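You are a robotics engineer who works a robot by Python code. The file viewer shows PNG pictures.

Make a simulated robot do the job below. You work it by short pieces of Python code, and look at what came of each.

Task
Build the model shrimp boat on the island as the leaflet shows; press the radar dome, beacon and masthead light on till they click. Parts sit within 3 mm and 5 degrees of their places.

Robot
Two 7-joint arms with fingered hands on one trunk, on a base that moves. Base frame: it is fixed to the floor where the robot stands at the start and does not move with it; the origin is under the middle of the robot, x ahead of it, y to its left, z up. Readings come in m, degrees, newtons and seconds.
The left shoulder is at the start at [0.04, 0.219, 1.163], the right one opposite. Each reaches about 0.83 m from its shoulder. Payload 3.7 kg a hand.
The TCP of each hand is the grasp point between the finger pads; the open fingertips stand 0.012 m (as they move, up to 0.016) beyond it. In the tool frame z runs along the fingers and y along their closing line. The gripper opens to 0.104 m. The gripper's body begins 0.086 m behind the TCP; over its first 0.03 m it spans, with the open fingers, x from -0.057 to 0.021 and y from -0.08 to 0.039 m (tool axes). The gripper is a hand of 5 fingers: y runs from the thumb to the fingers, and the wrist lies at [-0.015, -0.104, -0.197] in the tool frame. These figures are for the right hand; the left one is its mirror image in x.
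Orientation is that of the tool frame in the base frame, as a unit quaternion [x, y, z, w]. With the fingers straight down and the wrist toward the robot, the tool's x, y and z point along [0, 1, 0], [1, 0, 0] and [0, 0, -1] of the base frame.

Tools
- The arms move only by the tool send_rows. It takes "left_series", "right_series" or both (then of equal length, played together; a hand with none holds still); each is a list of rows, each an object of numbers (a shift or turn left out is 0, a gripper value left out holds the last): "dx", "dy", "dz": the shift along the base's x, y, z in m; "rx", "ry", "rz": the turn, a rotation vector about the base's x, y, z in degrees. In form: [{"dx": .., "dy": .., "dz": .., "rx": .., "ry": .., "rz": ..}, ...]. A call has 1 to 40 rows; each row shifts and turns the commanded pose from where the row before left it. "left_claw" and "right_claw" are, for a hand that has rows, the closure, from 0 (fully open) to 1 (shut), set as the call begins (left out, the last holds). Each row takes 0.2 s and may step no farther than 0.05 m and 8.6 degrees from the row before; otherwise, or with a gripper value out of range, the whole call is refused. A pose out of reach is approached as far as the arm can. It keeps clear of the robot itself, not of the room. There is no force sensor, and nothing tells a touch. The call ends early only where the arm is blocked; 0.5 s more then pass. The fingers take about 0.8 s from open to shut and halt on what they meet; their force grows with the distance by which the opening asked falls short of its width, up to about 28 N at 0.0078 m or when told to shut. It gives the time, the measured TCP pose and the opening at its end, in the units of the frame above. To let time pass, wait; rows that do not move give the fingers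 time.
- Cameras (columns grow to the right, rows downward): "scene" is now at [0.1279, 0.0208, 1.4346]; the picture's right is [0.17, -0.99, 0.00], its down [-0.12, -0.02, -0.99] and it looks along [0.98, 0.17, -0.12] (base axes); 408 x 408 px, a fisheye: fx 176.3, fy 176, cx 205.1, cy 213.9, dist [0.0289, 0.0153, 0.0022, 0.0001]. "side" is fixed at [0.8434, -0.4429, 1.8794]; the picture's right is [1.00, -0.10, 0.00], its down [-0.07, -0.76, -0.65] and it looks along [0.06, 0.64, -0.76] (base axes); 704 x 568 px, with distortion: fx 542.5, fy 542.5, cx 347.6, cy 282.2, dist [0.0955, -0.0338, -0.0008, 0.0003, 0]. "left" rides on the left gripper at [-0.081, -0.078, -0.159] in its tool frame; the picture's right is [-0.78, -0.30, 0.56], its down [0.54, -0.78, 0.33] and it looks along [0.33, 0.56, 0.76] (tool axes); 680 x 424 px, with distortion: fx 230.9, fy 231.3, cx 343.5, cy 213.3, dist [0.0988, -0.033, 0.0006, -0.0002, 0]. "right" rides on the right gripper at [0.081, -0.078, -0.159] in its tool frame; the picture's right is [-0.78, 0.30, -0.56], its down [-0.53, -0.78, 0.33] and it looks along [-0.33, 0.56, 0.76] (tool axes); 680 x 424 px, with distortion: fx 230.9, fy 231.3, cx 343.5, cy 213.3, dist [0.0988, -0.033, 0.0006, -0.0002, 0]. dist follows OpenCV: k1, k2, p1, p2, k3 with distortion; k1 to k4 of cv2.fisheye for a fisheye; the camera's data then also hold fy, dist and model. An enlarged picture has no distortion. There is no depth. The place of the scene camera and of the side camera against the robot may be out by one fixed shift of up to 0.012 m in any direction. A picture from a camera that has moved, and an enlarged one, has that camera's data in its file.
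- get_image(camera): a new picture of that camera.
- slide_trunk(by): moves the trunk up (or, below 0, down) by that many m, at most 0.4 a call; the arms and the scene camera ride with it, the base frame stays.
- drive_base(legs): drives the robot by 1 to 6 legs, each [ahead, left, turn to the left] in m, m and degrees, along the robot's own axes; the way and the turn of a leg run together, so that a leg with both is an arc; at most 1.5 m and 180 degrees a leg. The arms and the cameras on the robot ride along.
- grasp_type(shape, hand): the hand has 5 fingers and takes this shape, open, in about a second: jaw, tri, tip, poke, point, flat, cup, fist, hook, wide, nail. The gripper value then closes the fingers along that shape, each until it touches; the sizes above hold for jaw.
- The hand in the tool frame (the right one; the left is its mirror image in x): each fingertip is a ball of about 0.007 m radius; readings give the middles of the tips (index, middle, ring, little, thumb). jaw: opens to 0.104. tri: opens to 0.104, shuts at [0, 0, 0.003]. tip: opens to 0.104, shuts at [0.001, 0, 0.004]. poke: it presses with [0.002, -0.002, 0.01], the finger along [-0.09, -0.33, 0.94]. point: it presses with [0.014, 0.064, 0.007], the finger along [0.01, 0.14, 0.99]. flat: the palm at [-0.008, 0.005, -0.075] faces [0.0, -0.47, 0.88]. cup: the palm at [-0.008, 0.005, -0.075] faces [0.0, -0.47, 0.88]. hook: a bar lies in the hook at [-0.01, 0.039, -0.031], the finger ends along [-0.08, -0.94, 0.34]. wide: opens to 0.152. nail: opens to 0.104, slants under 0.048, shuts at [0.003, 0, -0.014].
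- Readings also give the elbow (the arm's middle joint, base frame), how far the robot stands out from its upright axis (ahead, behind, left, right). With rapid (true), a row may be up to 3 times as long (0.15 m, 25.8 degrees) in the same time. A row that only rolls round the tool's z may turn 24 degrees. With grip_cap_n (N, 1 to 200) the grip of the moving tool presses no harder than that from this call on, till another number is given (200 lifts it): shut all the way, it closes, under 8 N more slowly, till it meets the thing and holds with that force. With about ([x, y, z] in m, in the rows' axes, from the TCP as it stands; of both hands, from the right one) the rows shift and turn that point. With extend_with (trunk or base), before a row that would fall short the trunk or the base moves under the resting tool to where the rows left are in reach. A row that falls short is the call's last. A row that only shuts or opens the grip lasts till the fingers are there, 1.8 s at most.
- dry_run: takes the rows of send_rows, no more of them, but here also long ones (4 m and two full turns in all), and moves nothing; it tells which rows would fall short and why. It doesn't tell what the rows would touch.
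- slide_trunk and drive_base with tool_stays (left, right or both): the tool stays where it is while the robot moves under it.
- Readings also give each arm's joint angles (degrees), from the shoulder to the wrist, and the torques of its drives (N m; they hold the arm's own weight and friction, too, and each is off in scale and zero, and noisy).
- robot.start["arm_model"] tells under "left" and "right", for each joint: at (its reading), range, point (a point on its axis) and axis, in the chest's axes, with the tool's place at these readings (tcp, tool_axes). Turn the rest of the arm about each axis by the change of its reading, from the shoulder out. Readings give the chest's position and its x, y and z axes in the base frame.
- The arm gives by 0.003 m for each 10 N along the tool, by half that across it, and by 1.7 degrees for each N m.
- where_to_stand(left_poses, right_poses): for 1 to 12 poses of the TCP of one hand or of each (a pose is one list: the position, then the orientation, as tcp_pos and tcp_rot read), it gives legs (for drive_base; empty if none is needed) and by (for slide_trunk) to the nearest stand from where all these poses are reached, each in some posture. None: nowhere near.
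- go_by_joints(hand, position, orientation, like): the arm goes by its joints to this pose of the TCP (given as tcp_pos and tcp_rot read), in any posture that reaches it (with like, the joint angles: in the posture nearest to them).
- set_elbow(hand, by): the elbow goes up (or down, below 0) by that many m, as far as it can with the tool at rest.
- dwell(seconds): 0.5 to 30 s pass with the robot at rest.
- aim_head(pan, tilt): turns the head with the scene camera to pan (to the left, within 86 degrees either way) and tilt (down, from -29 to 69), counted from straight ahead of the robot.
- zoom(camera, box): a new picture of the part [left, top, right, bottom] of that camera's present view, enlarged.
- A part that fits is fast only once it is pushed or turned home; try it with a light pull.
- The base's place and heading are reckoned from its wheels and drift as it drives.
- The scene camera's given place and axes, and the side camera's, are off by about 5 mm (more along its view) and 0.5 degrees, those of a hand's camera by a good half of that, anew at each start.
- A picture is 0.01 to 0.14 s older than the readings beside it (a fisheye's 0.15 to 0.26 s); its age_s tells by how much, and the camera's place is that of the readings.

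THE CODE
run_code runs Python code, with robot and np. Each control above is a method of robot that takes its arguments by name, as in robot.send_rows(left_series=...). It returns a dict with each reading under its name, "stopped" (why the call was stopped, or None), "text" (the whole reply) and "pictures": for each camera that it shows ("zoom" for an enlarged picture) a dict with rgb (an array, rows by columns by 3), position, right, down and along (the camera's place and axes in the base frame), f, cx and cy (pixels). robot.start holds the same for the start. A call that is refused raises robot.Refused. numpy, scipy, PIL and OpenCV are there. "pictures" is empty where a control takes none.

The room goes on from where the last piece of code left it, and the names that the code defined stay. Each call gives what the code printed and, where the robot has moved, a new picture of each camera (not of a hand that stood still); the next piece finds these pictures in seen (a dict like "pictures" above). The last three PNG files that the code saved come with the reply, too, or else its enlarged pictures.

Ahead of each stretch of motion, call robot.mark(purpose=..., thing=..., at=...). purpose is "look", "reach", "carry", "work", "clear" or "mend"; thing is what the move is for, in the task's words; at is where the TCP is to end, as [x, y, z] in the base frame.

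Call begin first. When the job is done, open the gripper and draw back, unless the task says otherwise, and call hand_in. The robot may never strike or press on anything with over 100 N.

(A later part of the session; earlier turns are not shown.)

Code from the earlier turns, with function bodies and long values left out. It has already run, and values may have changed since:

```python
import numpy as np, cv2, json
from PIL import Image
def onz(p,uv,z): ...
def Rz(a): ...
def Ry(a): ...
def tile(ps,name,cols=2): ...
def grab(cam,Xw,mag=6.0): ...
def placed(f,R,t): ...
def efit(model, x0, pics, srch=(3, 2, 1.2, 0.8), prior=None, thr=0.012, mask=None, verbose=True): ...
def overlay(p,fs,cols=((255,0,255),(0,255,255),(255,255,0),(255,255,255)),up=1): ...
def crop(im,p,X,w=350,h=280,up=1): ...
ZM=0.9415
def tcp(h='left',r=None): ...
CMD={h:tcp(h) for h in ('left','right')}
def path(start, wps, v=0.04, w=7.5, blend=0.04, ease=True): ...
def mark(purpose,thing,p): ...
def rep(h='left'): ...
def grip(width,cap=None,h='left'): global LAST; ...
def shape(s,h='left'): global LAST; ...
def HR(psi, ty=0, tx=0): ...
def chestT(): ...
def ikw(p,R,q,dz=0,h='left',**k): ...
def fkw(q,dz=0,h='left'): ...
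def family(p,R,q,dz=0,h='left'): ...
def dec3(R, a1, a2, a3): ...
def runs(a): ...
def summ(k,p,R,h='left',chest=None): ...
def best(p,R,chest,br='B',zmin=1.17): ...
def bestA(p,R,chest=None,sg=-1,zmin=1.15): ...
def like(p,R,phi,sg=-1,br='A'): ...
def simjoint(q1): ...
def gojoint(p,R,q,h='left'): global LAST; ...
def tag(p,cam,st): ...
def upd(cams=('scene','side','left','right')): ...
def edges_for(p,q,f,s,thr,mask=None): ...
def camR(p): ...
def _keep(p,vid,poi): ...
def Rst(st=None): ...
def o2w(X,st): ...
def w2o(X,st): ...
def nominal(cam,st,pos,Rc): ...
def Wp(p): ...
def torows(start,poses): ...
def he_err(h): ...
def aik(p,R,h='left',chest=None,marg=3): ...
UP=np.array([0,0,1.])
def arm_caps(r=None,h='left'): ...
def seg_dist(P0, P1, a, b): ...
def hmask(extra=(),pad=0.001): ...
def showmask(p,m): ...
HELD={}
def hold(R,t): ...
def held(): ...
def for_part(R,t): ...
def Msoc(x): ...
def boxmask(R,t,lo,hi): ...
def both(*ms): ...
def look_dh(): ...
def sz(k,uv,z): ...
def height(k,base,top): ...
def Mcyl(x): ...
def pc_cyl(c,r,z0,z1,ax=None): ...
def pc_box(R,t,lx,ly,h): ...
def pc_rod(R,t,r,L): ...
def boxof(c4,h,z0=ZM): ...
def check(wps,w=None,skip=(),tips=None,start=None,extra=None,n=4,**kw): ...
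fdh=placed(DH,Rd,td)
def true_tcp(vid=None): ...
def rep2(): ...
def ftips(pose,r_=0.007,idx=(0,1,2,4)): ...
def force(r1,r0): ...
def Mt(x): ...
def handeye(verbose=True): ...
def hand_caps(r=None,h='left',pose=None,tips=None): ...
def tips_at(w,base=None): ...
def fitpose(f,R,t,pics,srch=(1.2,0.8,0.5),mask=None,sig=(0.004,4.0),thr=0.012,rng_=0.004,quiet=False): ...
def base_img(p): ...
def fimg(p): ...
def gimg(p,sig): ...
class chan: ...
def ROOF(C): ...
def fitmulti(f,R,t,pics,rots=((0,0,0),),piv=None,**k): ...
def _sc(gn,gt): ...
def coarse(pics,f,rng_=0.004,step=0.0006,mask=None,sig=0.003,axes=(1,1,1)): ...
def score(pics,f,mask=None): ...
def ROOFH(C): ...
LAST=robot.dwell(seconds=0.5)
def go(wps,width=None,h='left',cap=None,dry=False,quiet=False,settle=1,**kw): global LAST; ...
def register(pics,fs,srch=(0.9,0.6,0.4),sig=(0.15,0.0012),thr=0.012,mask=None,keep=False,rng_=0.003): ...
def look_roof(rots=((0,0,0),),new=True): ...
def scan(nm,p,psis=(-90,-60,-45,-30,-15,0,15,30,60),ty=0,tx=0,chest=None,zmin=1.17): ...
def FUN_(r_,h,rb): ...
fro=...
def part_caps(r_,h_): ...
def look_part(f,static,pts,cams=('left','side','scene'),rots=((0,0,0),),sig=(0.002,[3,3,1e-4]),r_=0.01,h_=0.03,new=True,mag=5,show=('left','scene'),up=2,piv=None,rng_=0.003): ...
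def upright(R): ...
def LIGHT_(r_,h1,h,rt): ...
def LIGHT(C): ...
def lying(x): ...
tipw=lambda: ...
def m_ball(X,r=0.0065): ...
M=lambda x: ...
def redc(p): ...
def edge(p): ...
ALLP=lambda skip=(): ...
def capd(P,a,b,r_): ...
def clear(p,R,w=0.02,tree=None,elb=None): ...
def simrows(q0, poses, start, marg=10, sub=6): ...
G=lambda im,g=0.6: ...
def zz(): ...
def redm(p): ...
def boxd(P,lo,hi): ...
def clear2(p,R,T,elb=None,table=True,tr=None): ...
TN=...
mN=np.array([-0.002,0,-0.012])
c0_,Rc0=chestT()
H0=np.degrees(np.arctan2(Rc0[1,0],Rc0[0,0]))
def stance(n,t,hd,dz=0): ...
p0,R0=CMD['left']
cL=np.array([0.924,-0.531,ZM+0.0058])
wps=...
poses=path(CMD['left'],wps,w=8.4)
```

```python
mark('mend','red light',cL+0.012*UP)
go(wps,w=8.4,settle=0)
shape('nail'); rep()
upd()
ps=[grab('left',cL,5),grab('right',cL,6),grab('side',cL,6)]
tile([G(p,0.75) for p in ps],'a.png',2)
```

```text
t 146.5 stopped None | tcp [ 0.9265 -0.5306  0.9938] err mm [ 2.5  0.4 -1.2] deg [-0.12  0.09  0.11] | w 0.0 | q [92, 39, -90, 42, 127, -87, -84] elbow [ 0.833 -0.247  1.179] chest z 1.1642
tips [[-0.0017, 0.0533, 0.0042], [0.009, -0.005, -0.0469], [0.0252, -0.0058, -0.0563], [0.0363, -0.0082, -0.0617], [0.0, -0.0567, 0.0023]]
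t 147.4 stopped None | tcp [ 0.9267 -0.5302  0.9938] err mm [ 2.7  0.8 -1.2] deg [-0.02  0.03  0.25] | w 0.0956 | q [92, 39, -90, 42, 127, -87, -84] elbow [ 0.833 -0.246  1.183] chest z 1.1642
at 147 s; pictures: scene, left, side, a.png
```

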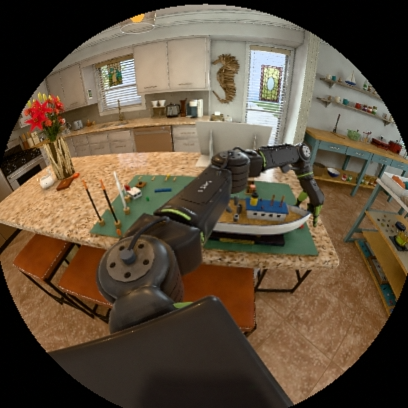

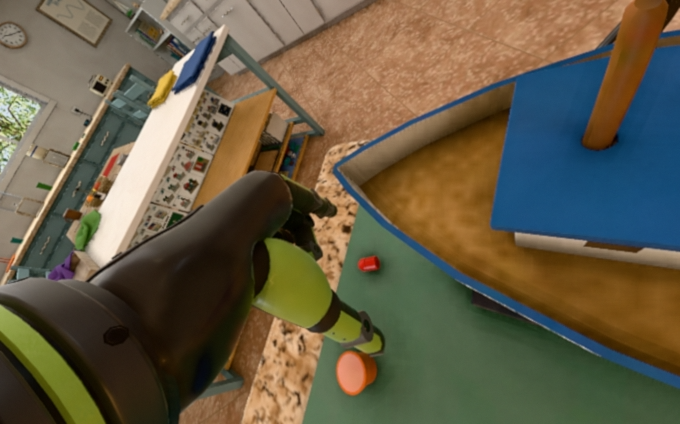

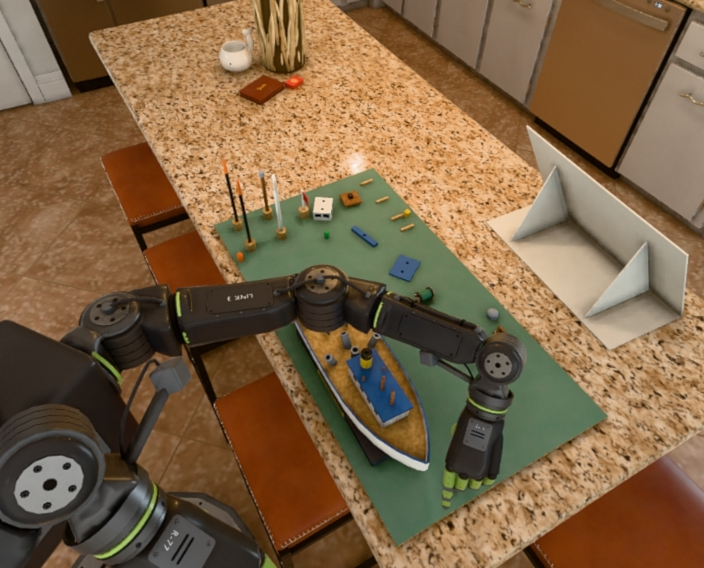

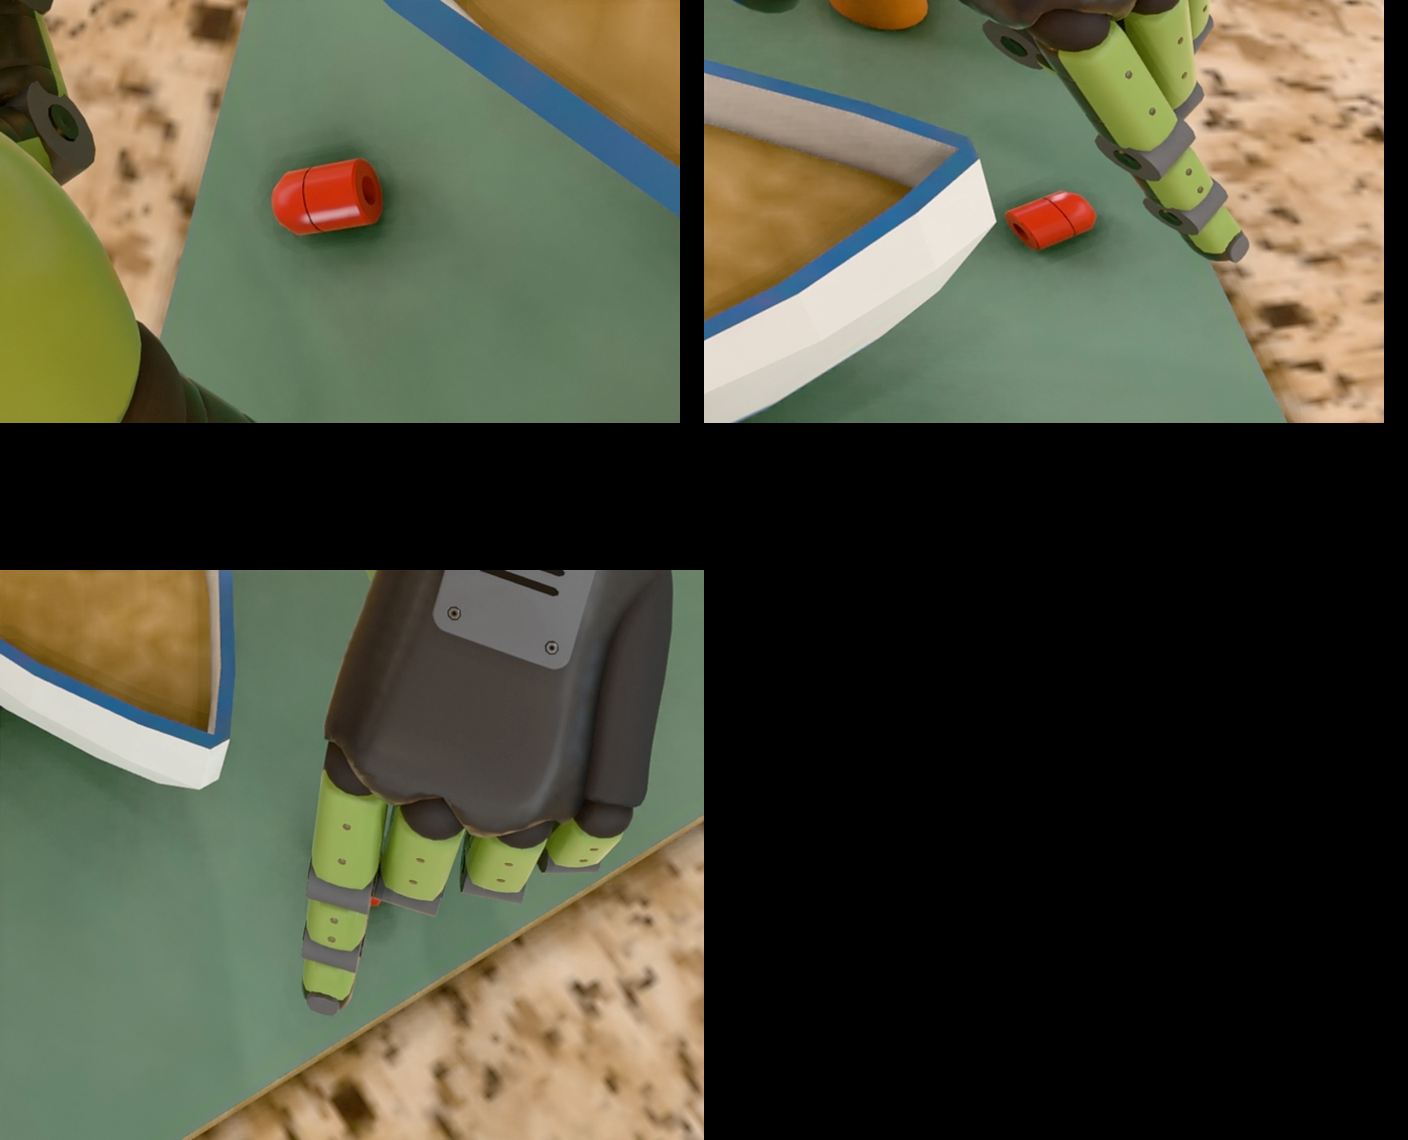

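```python
pl=grab('left',cL,6)
e=register([grab('left',np.array([0.90,-0.41,1.06]),2),grab('left',np.array([0.905,-0.42,1.045]),3)],[fdh,fro],mask=hmask(),rng_=0.004); rep2()
X0=onz(Wp(pl),np.array(redm(pl)[:2]),ZM+0.0058); print(X0)
x4=efit(M,np.r_[X0[:2],np.radians(-66)],[pl],srch=(2.5,1.2,0.8,0.5),prior=[0.003,0.003,0.15],mask=hmask()); print(x4,np.degrees(x4[2]))
pw=grab('left',np.array([0.90,-0.43,1.05]),1.6)
tile([overlay(pl,[M(x4)]),overlay(pw,[fdh,fro,M(x4)]),overlay(grab('right',cL,6),[M(x4)])],'a.png',2)
```

```text
reg ('left', 37) inl 61/63 things seemed off by [-0.6 -0.8  1.2] rot [ 0.02 -0.04 -0.01]
  true tcp [ 0.9273 -0.5295  0.9926] minus cmd [ 3.3  1.5 -2.4] [-0.04  0.07  0.26]
[ 0.9219 -0.5337  0.9473]
  fit: [('left', 48, 55, 0.11)]
[ 0.9223 -0.5345 -1.1698] -67.0239657971039
at 147 s; pictures: a.png
```

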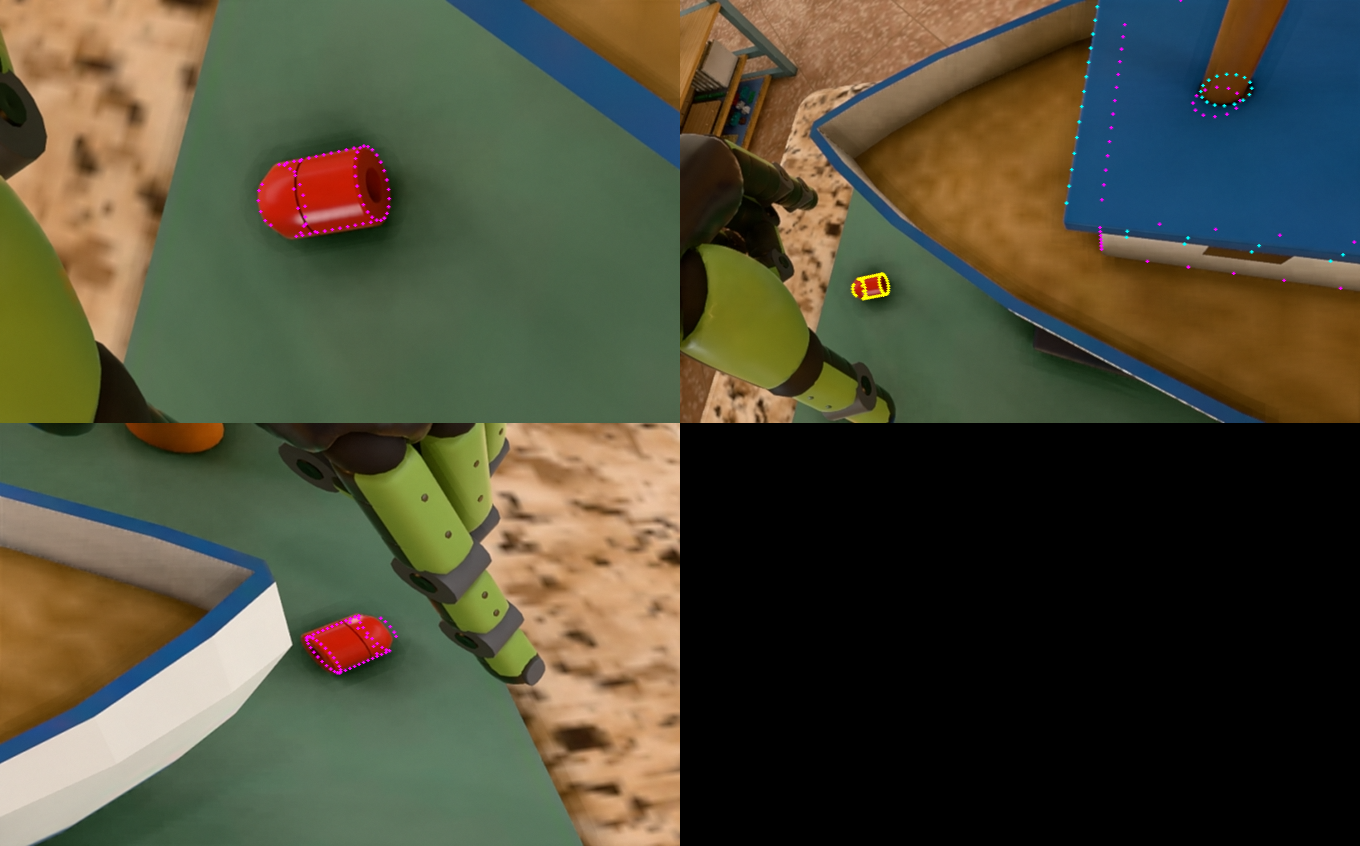

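```python
off=np.array([0.0033,0.0015,-0.0022])
cL=np.array([x4[0],x4[1],ZM+0.0058])
Rg=HR(-150); mN=np.array([-0.0025,0,-0.0135])
ph=np.array([cL[0],cL[1],ZM+0.0075+0.004])-Rg@mN-off
wps=[(ph+[0,0,0.03],Rg,0.02),(ph+[0,0,0.012],Rg,0.012),(ph,Rg,0.006)]
check(wps,tips=TN+[[0,0.007,0],[0,0,0],[0,0,0],[0,0,0],[0,-0.007,0]],n=5)
if go(wps,dry=True):
    mark('mend','red light',ph)
    go(wps,width=0.022,cap=5,settle=2); r_h=LAST
    print(np.round(LAST['left_fingertips'],4).tolist())
    upd()
    pl=grab('left',cL,6); pr=grab('right',cL,6); psd=grab('side',cL,6)
    tile([G(overlay(pl,[M(x4)]+[m_ball(X) for X in tipw()]),0.65),G(crop(overlay(pr,[],up=3),pr,cL,680,424,3),0.65),G(psd)],'a.png',2)
```

```text
clearances mm (pose/7,capsule): [('rim', 26, 2, 14), ('deck', 27, 6, 14), ('skirt', 29, 6, 14), ('basA', 38, 6, 13), ('roof', 38, 6, 18)]
7 every row is in reach
t 149.7 stopped None | tcp [ 0.9211 -0.5363  0.9398] err mm [ 0.8  1.8 -1.9] deg [ 0.13  0.05 -0.12] | w 0.0229 | q [86, 30, -89, 26, 125, -94, -101] elbow [ 0.818 -0.292  1.157] chest z 1.1642
[[-0.0033, 0.0182, -0.0135], [0.0092, -0.0049, -0.048], [0.0251, -0.0064, -0.056], [0.0363, -0.0082, -0.0617], [-0.0021, -0.0197, -0.0152]]
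at 150 s; pictures: scene, left, side, a.png
```

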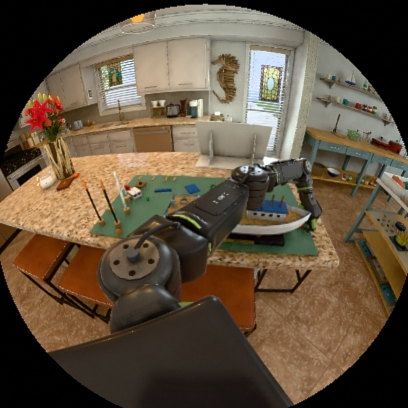

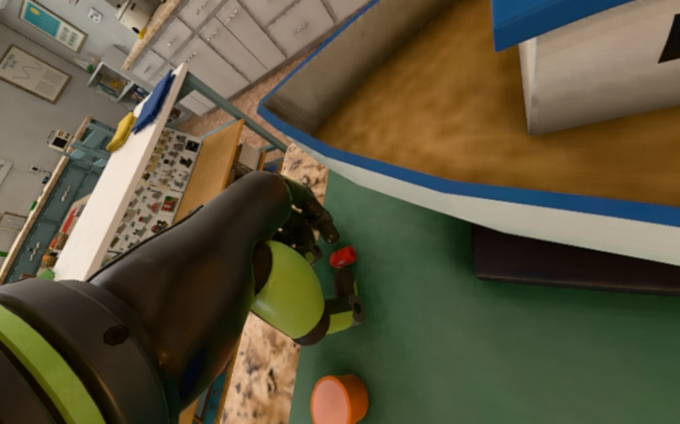

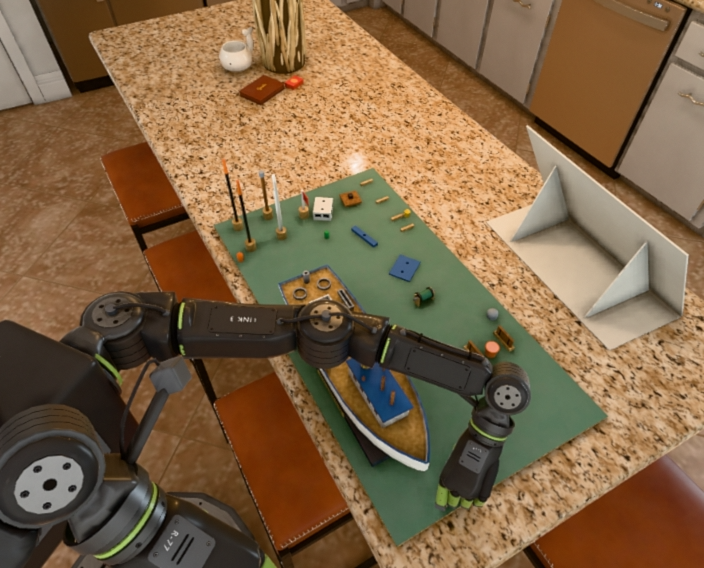

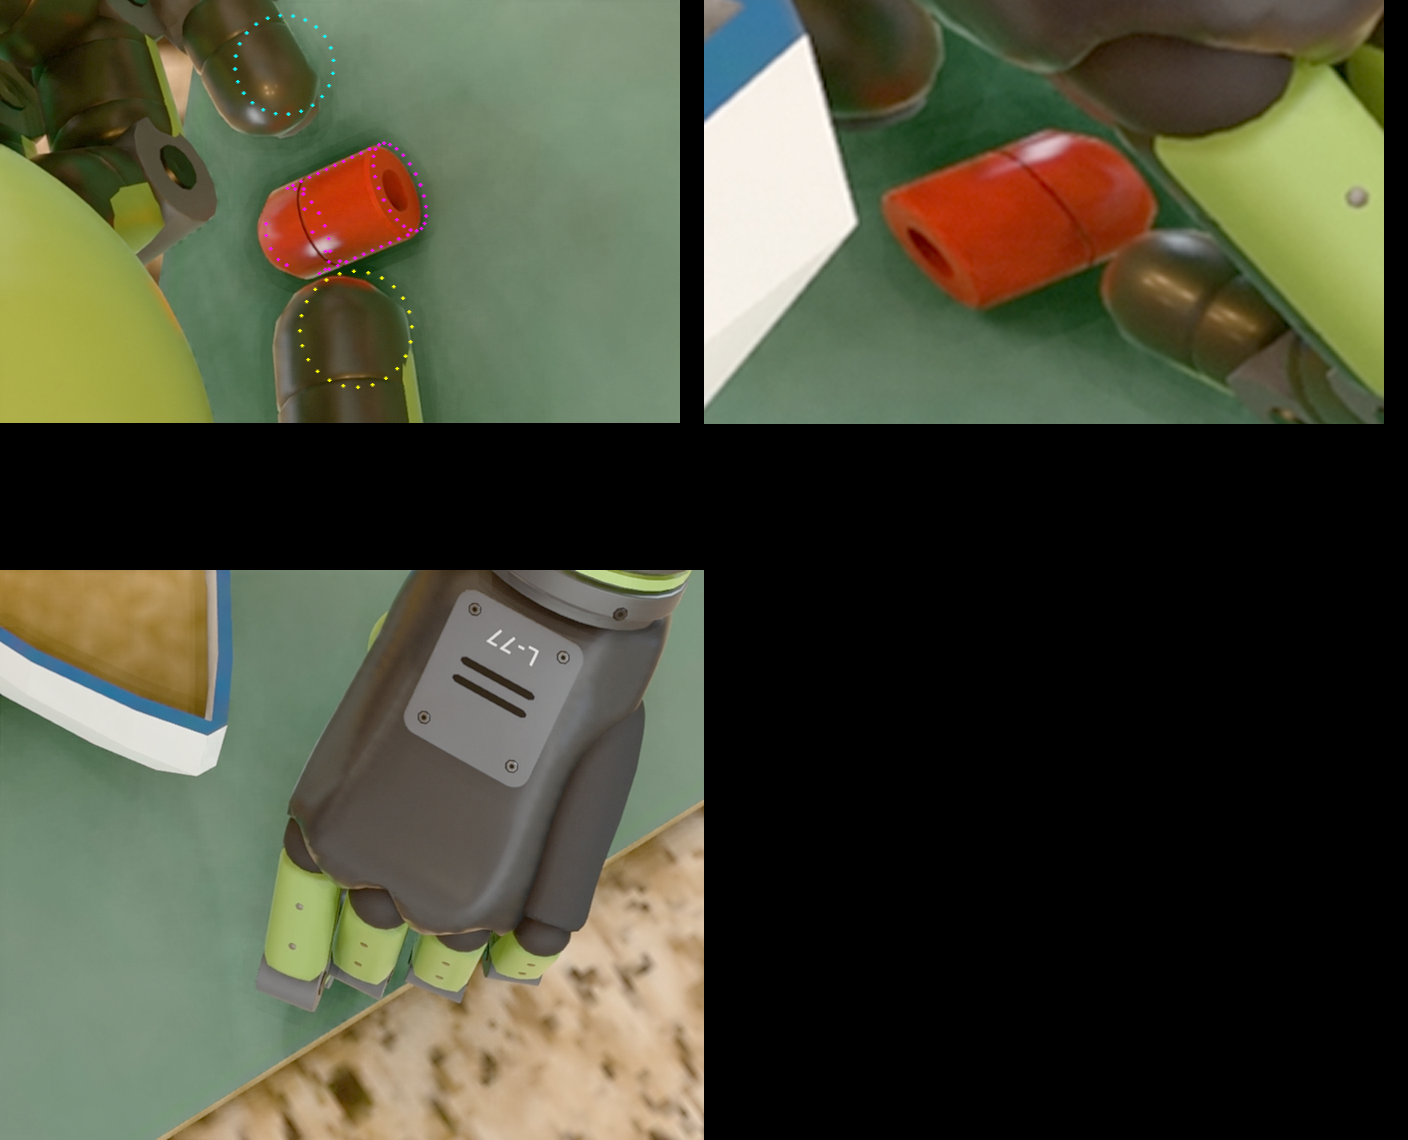

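```python
x5=efit(M,x4,[pl],srch=(2,1.2,0.8,0.5),prior=[0.003,0.003,0.05],mask=hmask(pad=-0.002)); print(x5,np.degrees(x5[2]))
tw=tipw(); mid_=(tw[0]+tw[1])/2; d=np.r_[x5[:2],0]-mid_; d[2]=0; print(mid_,d, Rg.T@d)
d=np.clip(d,-0.002,0.002)
pg=ph+d-[0,0,0.006]
mark('mend','red light',pg)
go([(pg,Rg,0.004)],settle=1); force(LAST,r_h); print(np.round(LAST['left_fingertips'],4).tolist())
za=robot.zoom(camera='left',box=[290,218,403,289])['pictures']['zoom']; pr0=grab('right',cL,6)
grip(0.0,cap=5); force(LAST,r_h)
zb=robot.zoom(camera='left',box=[290,218,403,289])['pictures']['zoom']; pr=grab('right',cL,6)
tile([G(za,0.65),G(crop(overlay(pr0,[],up=3),pr,cL,680,424,3),0.65),G(zb,0.65),G(crop(overlay(pr,[],up=3),pr,cL,680,424,3),0.65)],'a.png',2)
```

```text
fit: [('left', 49, 60, 0.08)]
[ 0.9227 -0.5353 -1.1867] -67.99490060543094
[ 0.9204 -0.5337  0.9539] [ 0.0022 -0.0016  0.    ] [ 0.0025 -0.0011  0.    ]
t 151.0 stopped None | tcp [ 0.9243 -0.5395  0.9351] err mm [ 2.   0.2 -0.6] deg [ 0.13  0.05 -0.12] | w 0.0228 | q [86, 28, -88, 22, 125, -94, -102] elbow [ 0.811 -0.299  1.15 ] chest z 1.1642
  dtorque [ 0.04 -0.1  -0.28  0.13 -0.01 -0.02 -0.02] force on hand ~ [ 0.2 -0.1  0. ]
[[-0.0029, 0.0188, -0.0138], [0.0096, -0.0036, -0.0474], [0.0256, -0.0066, -0.0544], [0.0363, -0.0082, -0.0617], [-0.0023, -0.0193, -0.0151]]
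t 152.5 stopped None | tcp [ 0.9243 -0.5394  0.9353] err mm [ 2.   0.3 -0.4] deg [ 0.13  0.05 -0.12] | w 0.0083 | q [86, 28, -88, 22, 125, -94, -102] elbow [ 0.811 -0.299  1.15 ] chest z 1.1642
tips [[-0.0034, 0.0097, -0.0141], [0.0073, -0.0043, -0.0512], [0.0245, -0.0065, -0.0599], [0.0356, -0.0068, -0.0662], [-0.0028, -0.013, -0.0162]]
  dtorque [ 0.12 -0.05 -0.14 -0.01 -0.02 -0.06 -0.01] force on hand ~ [ 0.1 -0.1 -0.2]
at 153 s; pictures: scene, left, side, a.png
```

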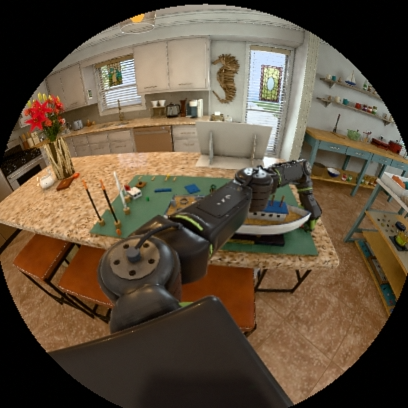

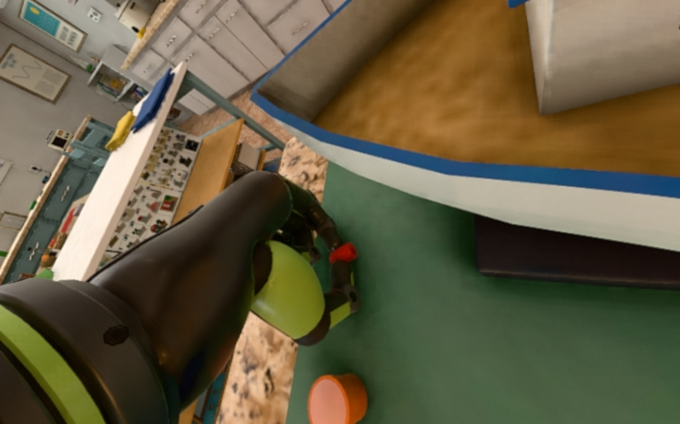

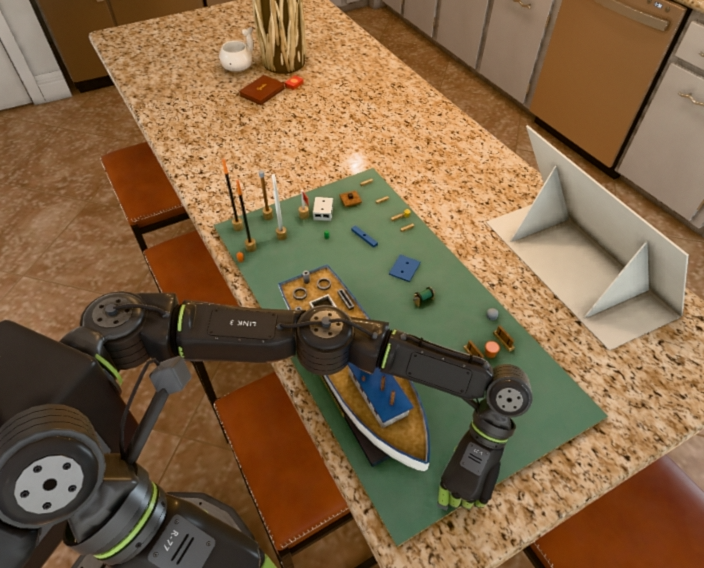

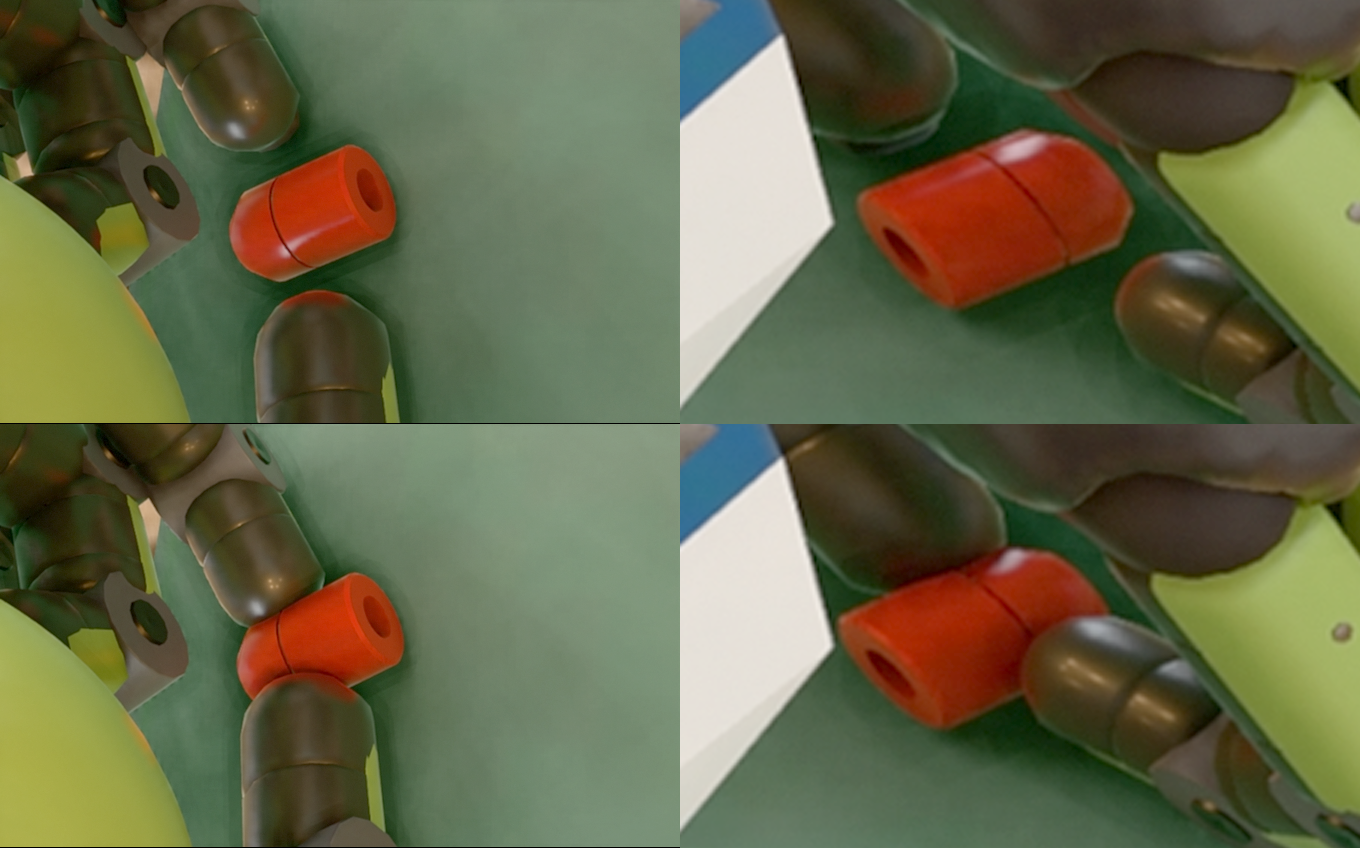

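```python
mark('mend','red light',pg-[0,0,0.003])
go([(pg+[0.0003,0.0006,-0.0005],Rg,0.004)],width=0.02,settle=1,quiet=True); r_h=LAST
pg=CMD['left'][0]
for dz in (0.003,0.0015,0.001):
    pg=pg-[0,0,dz]; go([(pg,Rg,0.004)],settle=1); F=force(LAST,r_h); print(np.round(LAST['left_fingertips'],4).tolist())
    if F[2]>2.0: break
za=robot.zoom(camera='left',box=[290,218,403,289])['pictures']['zoom']; pr0=grab('right',cL,6)
tile([G(za,0.65),G(crop(overlay(pr0,[],up=3),pr0,cL,680,424,3),0.65)],'a.png',2)
```

```text
t 154.9 stopped None | tcp [ 0.9231 -0.5391  0.9335] err mm [0.5 0.  1.3] deg [-0.12  0.1  -0.12] | w 0.0202 | q [85, 28, -88, 22, 125, -94, -102] elbow [ 0.81  -0.3    1.153] chest z 1.1642
  dtorque [-2.9   0.37 -1.4   0.52 -0.48 -0.08  0.02] force on hand ~ [ 1.1 -1.7  4.6]
[[-0.0027, 0.0177, -0.0145], [0.0084, -0.0042, -0.0472], [0.0248, -0.0072, -0.055], [0.0373, -0.0087, -0.0618], [-0.0022, -0.0185, -0.0151]]
at 155 s; pictures: scene, left, side, a.png
```

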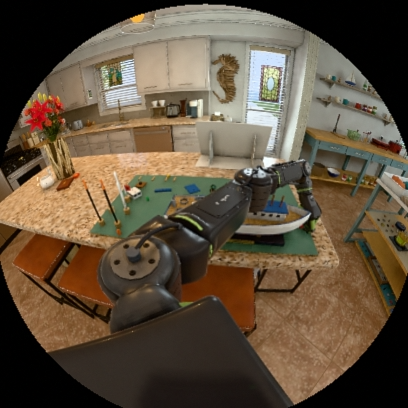

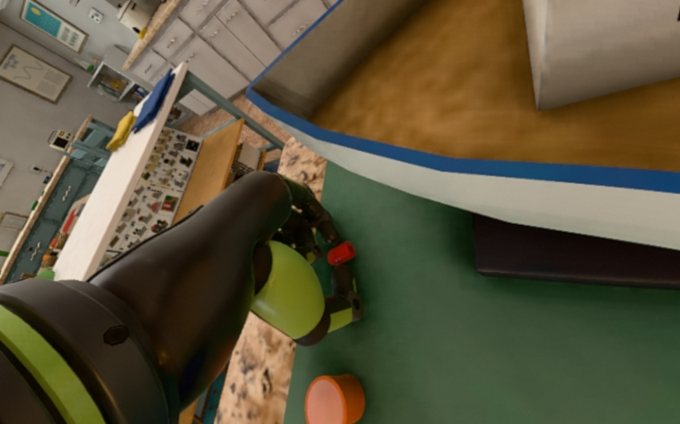

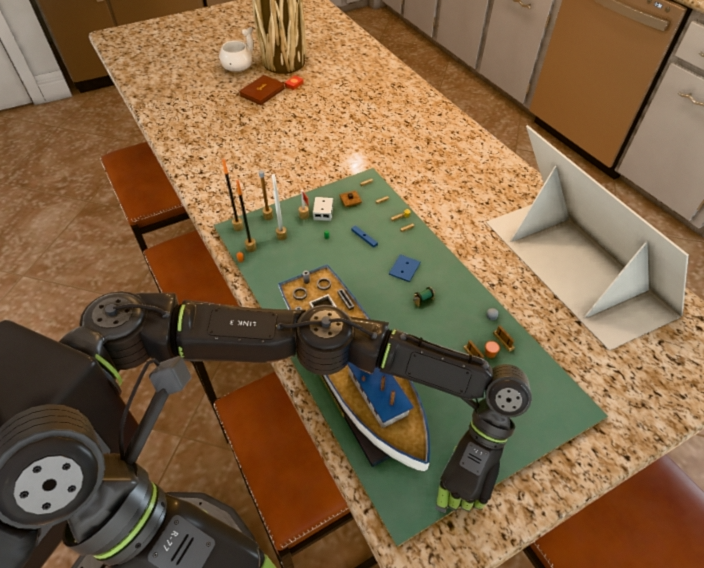

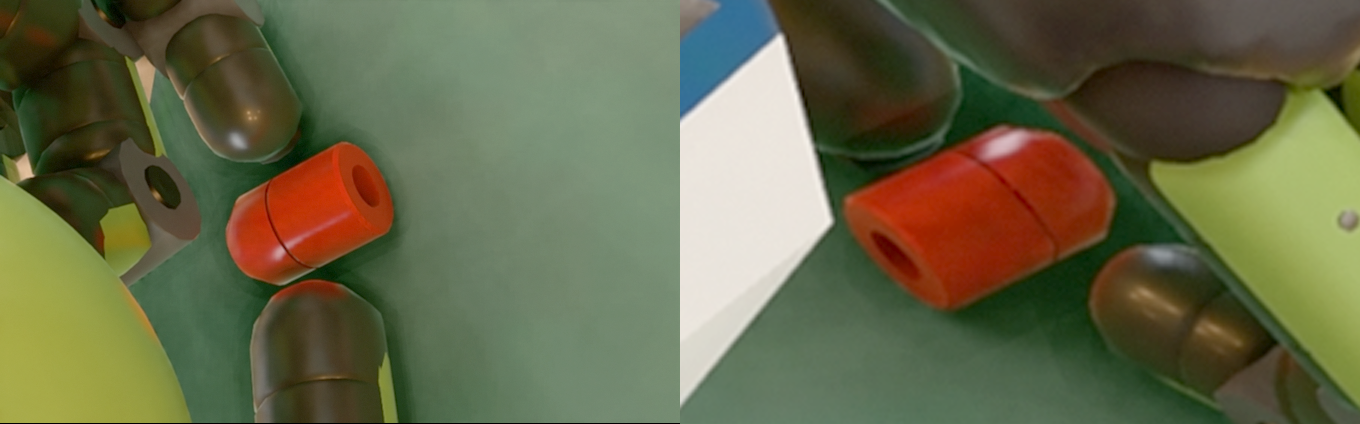

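```python
grip(0.0,cap=5); force(LAST,r_h)
zb=robot.zoom(camera='left',box=[290,218,403,289])['pictures']['zoom']; pr=grab('right',cL,6)
tile([G(zb,0.65),G(crop(overlay(pr,[],up=3),pr,cL,680,424,3),0.65)],'a.png',2)
```

```text
t 155.6 stopped None | tcp [ 0.921  -0.5401  0.9342] err mm [-1.6 -0.9  2. ] deg [-0.23  0.33 -0.23] | w 0.0125 | q [85, 28, -88, 22, 125, -94, -102] elbow [ 0.811 -0.299  1.152] chest z 1.1644
tips [[-0.0025, 0.0118, -0.0138], [0.0084, -0.0042, -0.0472], [0.0248, -0.0072, -0.055], [0.0373, -0.0087, -0.0618], [-0.0023, -0.0139, -0.0152]]
  dtorque [-3.1   1.31 -2.08 -0.96 -1.23 -0.01 -0.05] force on hand ~ [-1.8 -2.1  5.7]
at 156 s; pictures: scene, left, side, a.png
```

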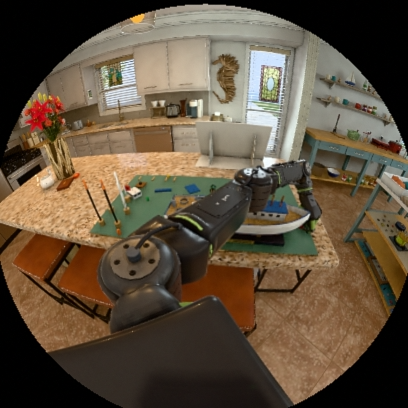

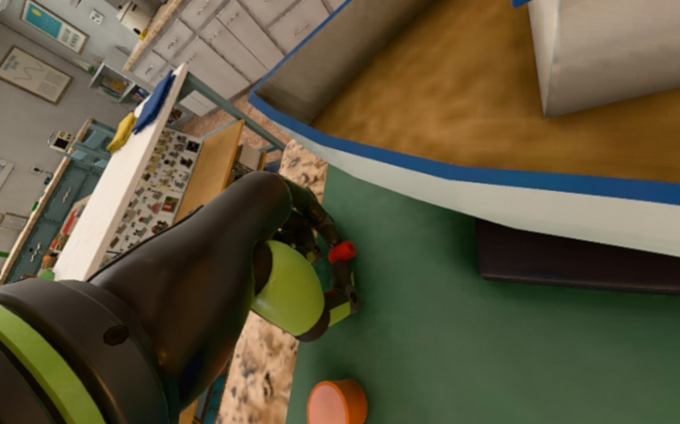

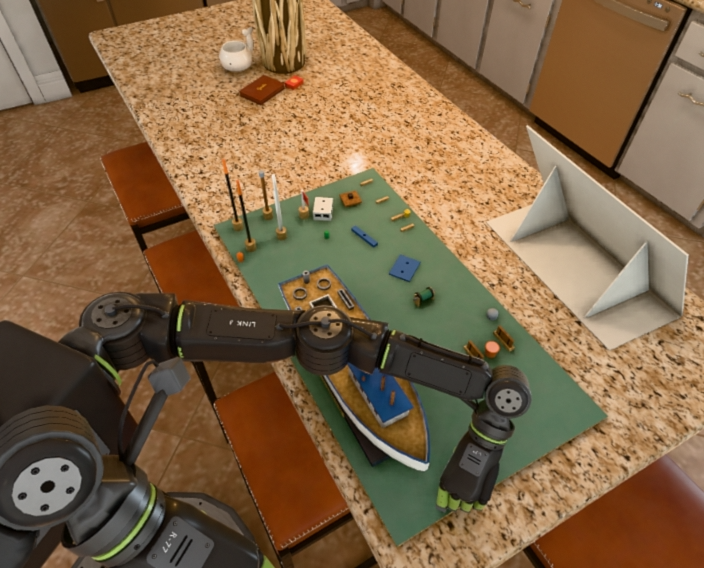

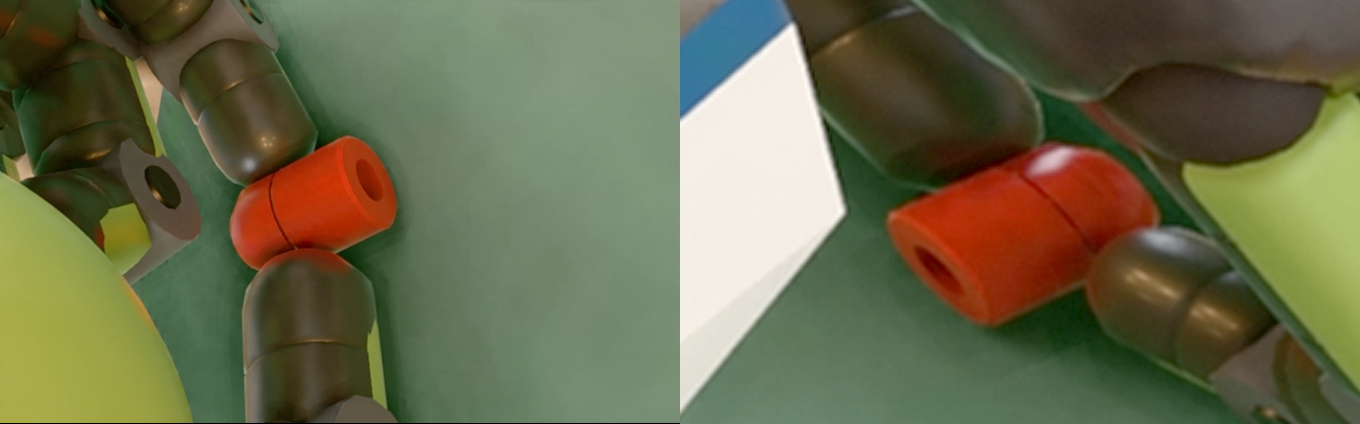

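```python
mark('mend','red light',pg+0.012*UP)
go([(pg+0.012*UP,Rg,0.006)],settle=0); print(np.round(LAST['left_fingertips'],4).tolist())
z1=robot.zoom(camera='left',box=[290,218,403,289])['pictures']['zoom']; pr=grab('right',cL,6)
z2=robot.zoom(camera='left',box=[290,218,403,289])['pictures']['zoom']
print(redm(zb),redm(z1),redm(z2))
tile([G(z1,0.65),G(crop(overlay(pr,[],up=3),pr,cL,680,424,3),0.65),G(z2,0.65)],'a.png',2)
```

```text
t 156.7 stopped None | tcp [ 0.9234 -0.5391  0.9432] err mm [ 0.8  0.1 -1. ] deg [ 0.13  0.05 -0.12] | w 0.0094 | q [86, 29, -88, 24, 124, -94, -101] elbow [ 0.812 -0.297  1.154] chest z 1.1647
[[-0.0031, 0.0097, -0.0148], [0.0084, -0.0041, -0.0552], [0.0227, -0.0068, -0.0614], [0.0354, -0.0063, -0.0678], [-0.0031, -0.013, -0.0143]]
[  316.7562   201.4032 12856.    ] [  321.1136   205.0495 12294.    ] [  321.144    204.9861 12211.    ]
at 157 s; pictures: scene, left, side, a.png
```

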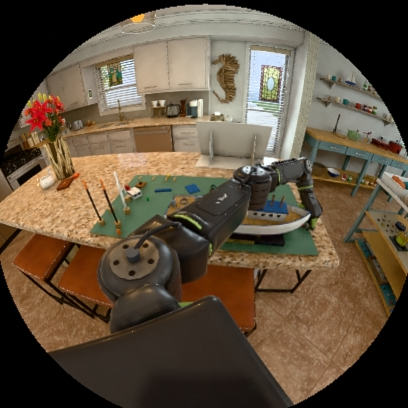

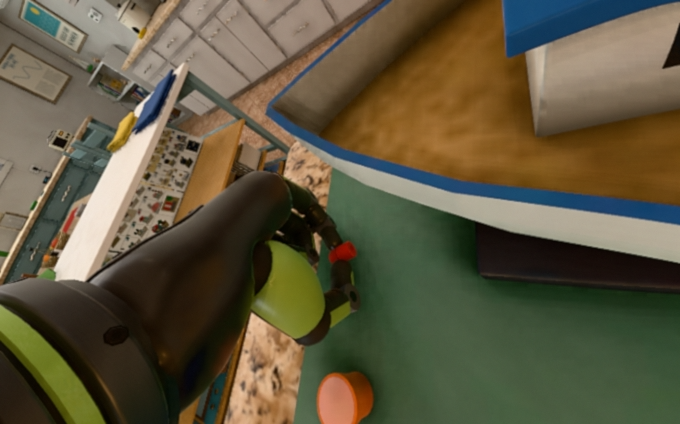

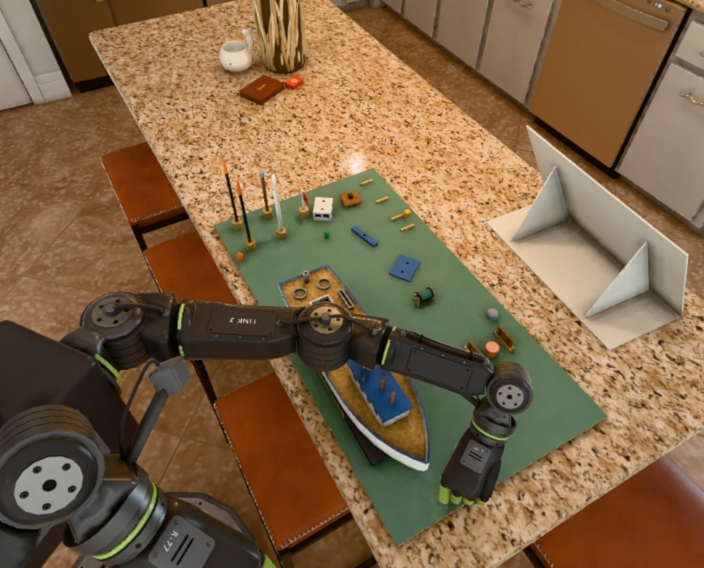

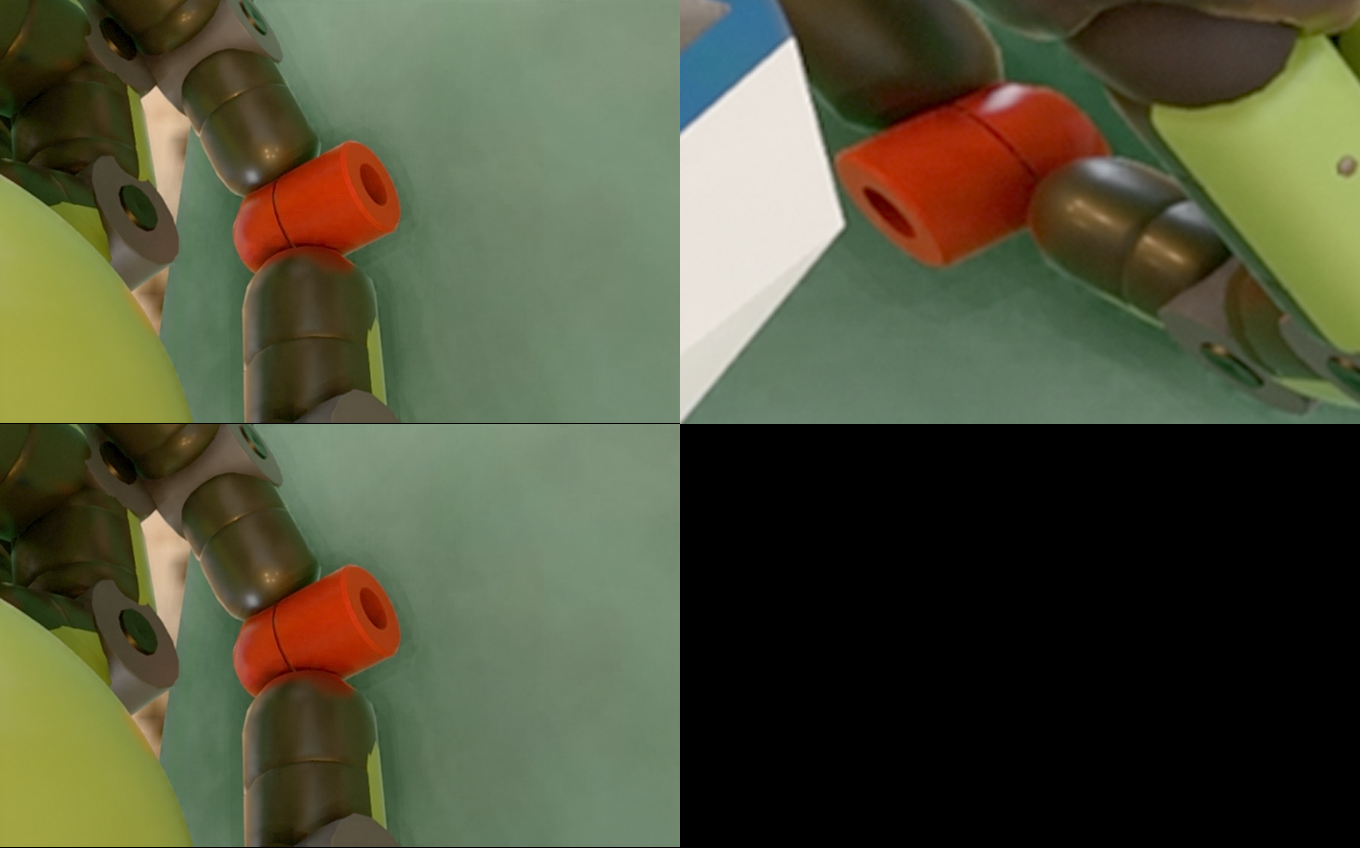

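```python
upd(('left','right'))
tw=tipw(); mid_=(tw[0]+tw[1])/2
R1=Rz(-62)@Ry(90); t1=mid_-0.0112*R1[:,2]-[0,0,0.001]
pl=grab('left',mid_,6)
R2,t2=fitpose(LIGHT,R1,t1,[pl],mask=hmask(pad=-0.001),sig=([0.002,0.002,0.0006],[5,5,5]),rng_=0.003,srch=(1.5,1,0.6,0.4))
pT,RT=tcp(); print('axis in tool',RT.T@R2[:,2],'bottom in tool',RT.T@(t2-pT),'pinch along axis',(mid_-t2)@R2[:,2])
HELD['R']=RT.T@R2; HELD['t']=RT.T@(t2-pT)
Image.fromarray(G(overlay(pl,[placed(LIGHT,R2,t2)]+[m_ball(X) for X in tw],up=2),0.7).astype(np.uint8)).save('a.png')
TNh=np.array(LAST['left_fingertips'])
def lowpt(p,R):
    Rp,tp=R@HELD['R'],p+R@HELD['t']; a=Rp[:,2]; d=-UP+a*a[2]; d/=np.linalg.norm(d)+1e-9; return tp+0.0058*d,np.degrees(np.arccos(a[2]))
def setpose(P,ps_,ph_,tx=0,gap=0.0):
    R=HR(ps_,ph_,tx); lp,tilt=lowpt(np.zeros(3),R); return np.array([P[0],P[1],ZM+gap])-lp,R,tilt
for ps_,ph_ in ((-85,70),(-80,72),(-90,72),(-75,70)):
    p,R,tilt=setpose((0.825,-0.54),ps_,ph_,gap=0.004); pc=CMD['left'][0]
    wps=[(pc+[-0.003,-0.008,0.025],HR(-145,3),0.02),(np.array([0.885,-0.565,0.985]),HR(-115,20)),(np.array([0.845,-0.555,0.985]),HR(ps_-8,48)),(p+[0,0,0.012],R),(p,R,0.008)]
    poses=path(CMD['left'],wps,w=8); S=simrows(LAST['left_joint angles'],poses,CMD['left']); print(ps_,ph_,'tilt',round(tilt,1),len(poses))
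    w1=[];
    for (q_,el,wr),(pp,RR) in zip(S,poses):
        o,tb=clear2(pp,RR,TNh,el); w1.append((round(1000*o[:-1].min()),int(np.argmin(o[:-1])),round(1000*o[-1]),round(1000*tb[-3:].min()),round(el[2],3)))
    print('  ',w1); print('  ',S[-1][0].round(),S[-1][1].round(3),S[-1][2].round(3))
```

```text
fit: [('left', 47, 49, 0.06)]
  pose [ 0.9186 -0.5243  0.9571] moved [0.6 1.5 0.6] [ 1.65  0.83 -3.67] | yaw 115.01 up [ 23.59 -52.18]
axis in tool [0.9949 0.0967 0.0297] bottom in tool [-0.0152 -0.0032 -0.0138] pinch along axis 0.01225344023889067
-85 70 tilt 22.4 17
   [(29, 14, 9, 90, np.float64(1.16)), (29, 14, 21, 103, np.float64(1.165)), (24, 18, 27, 113, np.float64(1.17)), (7, 18, 31, 118, np.float64(1.173)), (11, 11, 33, 121, np.float64(1.178)), (5, 11, 30, 123, np.float64(1.184)), (7, 11, 28, 123, np.float64(1.191)), (13, 17, 32, 121, np.float64(1.195)), (20, 17, 45, 116, np.float64(1.193)), (31, 17, 50, 109, np.float64(1.188)), (46, 17, 54, 101, np.float64(1.182)), (51, 12, 53, 92, np.float64(1.175)), (52, 12, 49, 80, np.float64(1.166)), (52, 12, 43, 65, np.float64(1.156)), (53, 12, 38, 55, np.float64(1.149)), (54, 12, 35, 49, np.float64(1.145)), (54, 12, 34, 47, np.float64(1.144))]
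   [  85.   38. -112.  116.    3.  -95.   35.] [ 0.831 -0.247  1.144] [ 0.65  -0.452  1.039]
-80 72 tilt 20.4 18
   [(29, 14, 9, 90, np.float64(1.16)), (30, 14, 20, 102, np.float64(1.165)), (25, 18, 27, 113, np.float64(1.17)), (7, 18, 31, 118, np.float64(1.173)), (11, 18, 34, 121, np.float64(1.177)), (5, 11, 31, 123, np.float64(1.183)), (6, 11, 28, 123, np.float64(1.19)), (12, 17, 31, 122, np.float64(1.195)), (19, 17, 43, 118, np.float64(1.196)), (30, 17, 51, 112, np.float64(1.192)), (43, 17, 55, 106, np.float64(1.188)), (51, 12, 56, 99, np.float64(1.183)), (53, 12, 53, 90, np.float64(1.177)), (53, 12, 48, 77, np.float64(1.169)), (53, 12, 42, 63, np.float64(1.16)), (54, 12, 38, 53, np.float64(1.154)), (54, 12, 36, 48, np.float64(1.151)), (55, 12, 35, 46, np.float64(1.15))]
   [  86.   34. -114.  113.    6. -101.   38.] [ 0.823 -0.271  1.15 ] [ 0.639 -0.468  1.033]
-90 72 tilt 20.4 17
   [(29, 14, 9, 90, np.float64(1.16)), (29, 14, 20, 102, np.float64(1.165)), (24, 18, 27, 113, np.float64(1.17)), (7, 18, 31, 118, np.float64(1.173)), (11, 11, 33, 121, np.float64(1.177)), (5, 11, 30, 123, np.float64(1.183)), (6, 11, 27, 123, np.float64(1.19)), (12, 17, 30, 120, np.float64(1.194)), (19, 17, 43, 115, np.float64(1.192)), (30, 17, 48, 107, np.float64(1.185)), (43, 17, 53, 98, np.float64(1.177)), (50, 12, 52, 88, np.float64(1.168)), (51, 12, 45, 76, np.float64(1.158)), (51, 12, 34, 61, np.float64(1.147)), (52, 12, 27, 51, np.float64(1.139)), (53, 12, 24, 45, np.float64(1.136)), (53, 12, 23, 44, np.float64(1.135))]
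   [  82.   41. -110.  118.   -3.  -91.   31.] [ 0.835 -0.229  1.135] [ 0.655 -0.437  1.033]
-75 70 tilt 22.4 18
   [(29, 14, 9, 90, np.float64(1.16)), (29, 14, 20, 102, np.float64(1.165)), (24, 18, 27, 113, np.float64(1.17)), (7, 18, 31, 118, np.float64(1.173)), (11, 11, 33, 121, np.float64(1.177)), (5, 11, 30, 123, np.float64(1.183)), (7, 11, 28, 123, np.float64(1.191)), (13, 17, 32, 122, np.float64(1.196)), (20, 17, 45, 118, np.float64(1.197)), (31, 17, 52, 113, np.float64(1.194)), (45, 17, 57, 107, np.float64(1.191)), (52, 12, 58, 102, np.float64(1.188)), (54, 12, 55, 94, np.float64(1.182)), (54, 12, 51, 81, np.float64(1.176)), (54, 12, 46, 67, np.float64(1.168)), (54, 12, 42, 56, np.float64(1.161)), (55, 12, 40, 51, np.float64(1.158)), (55, 12, 39, 49, np.float64(1.157))]
   [  88.   31. -114.  111.   12. -103.   41.] [ 0.817 -0.284  1.157] [ 0.637 -0.484  1.039]
at 157 s; pictures: a.png
```

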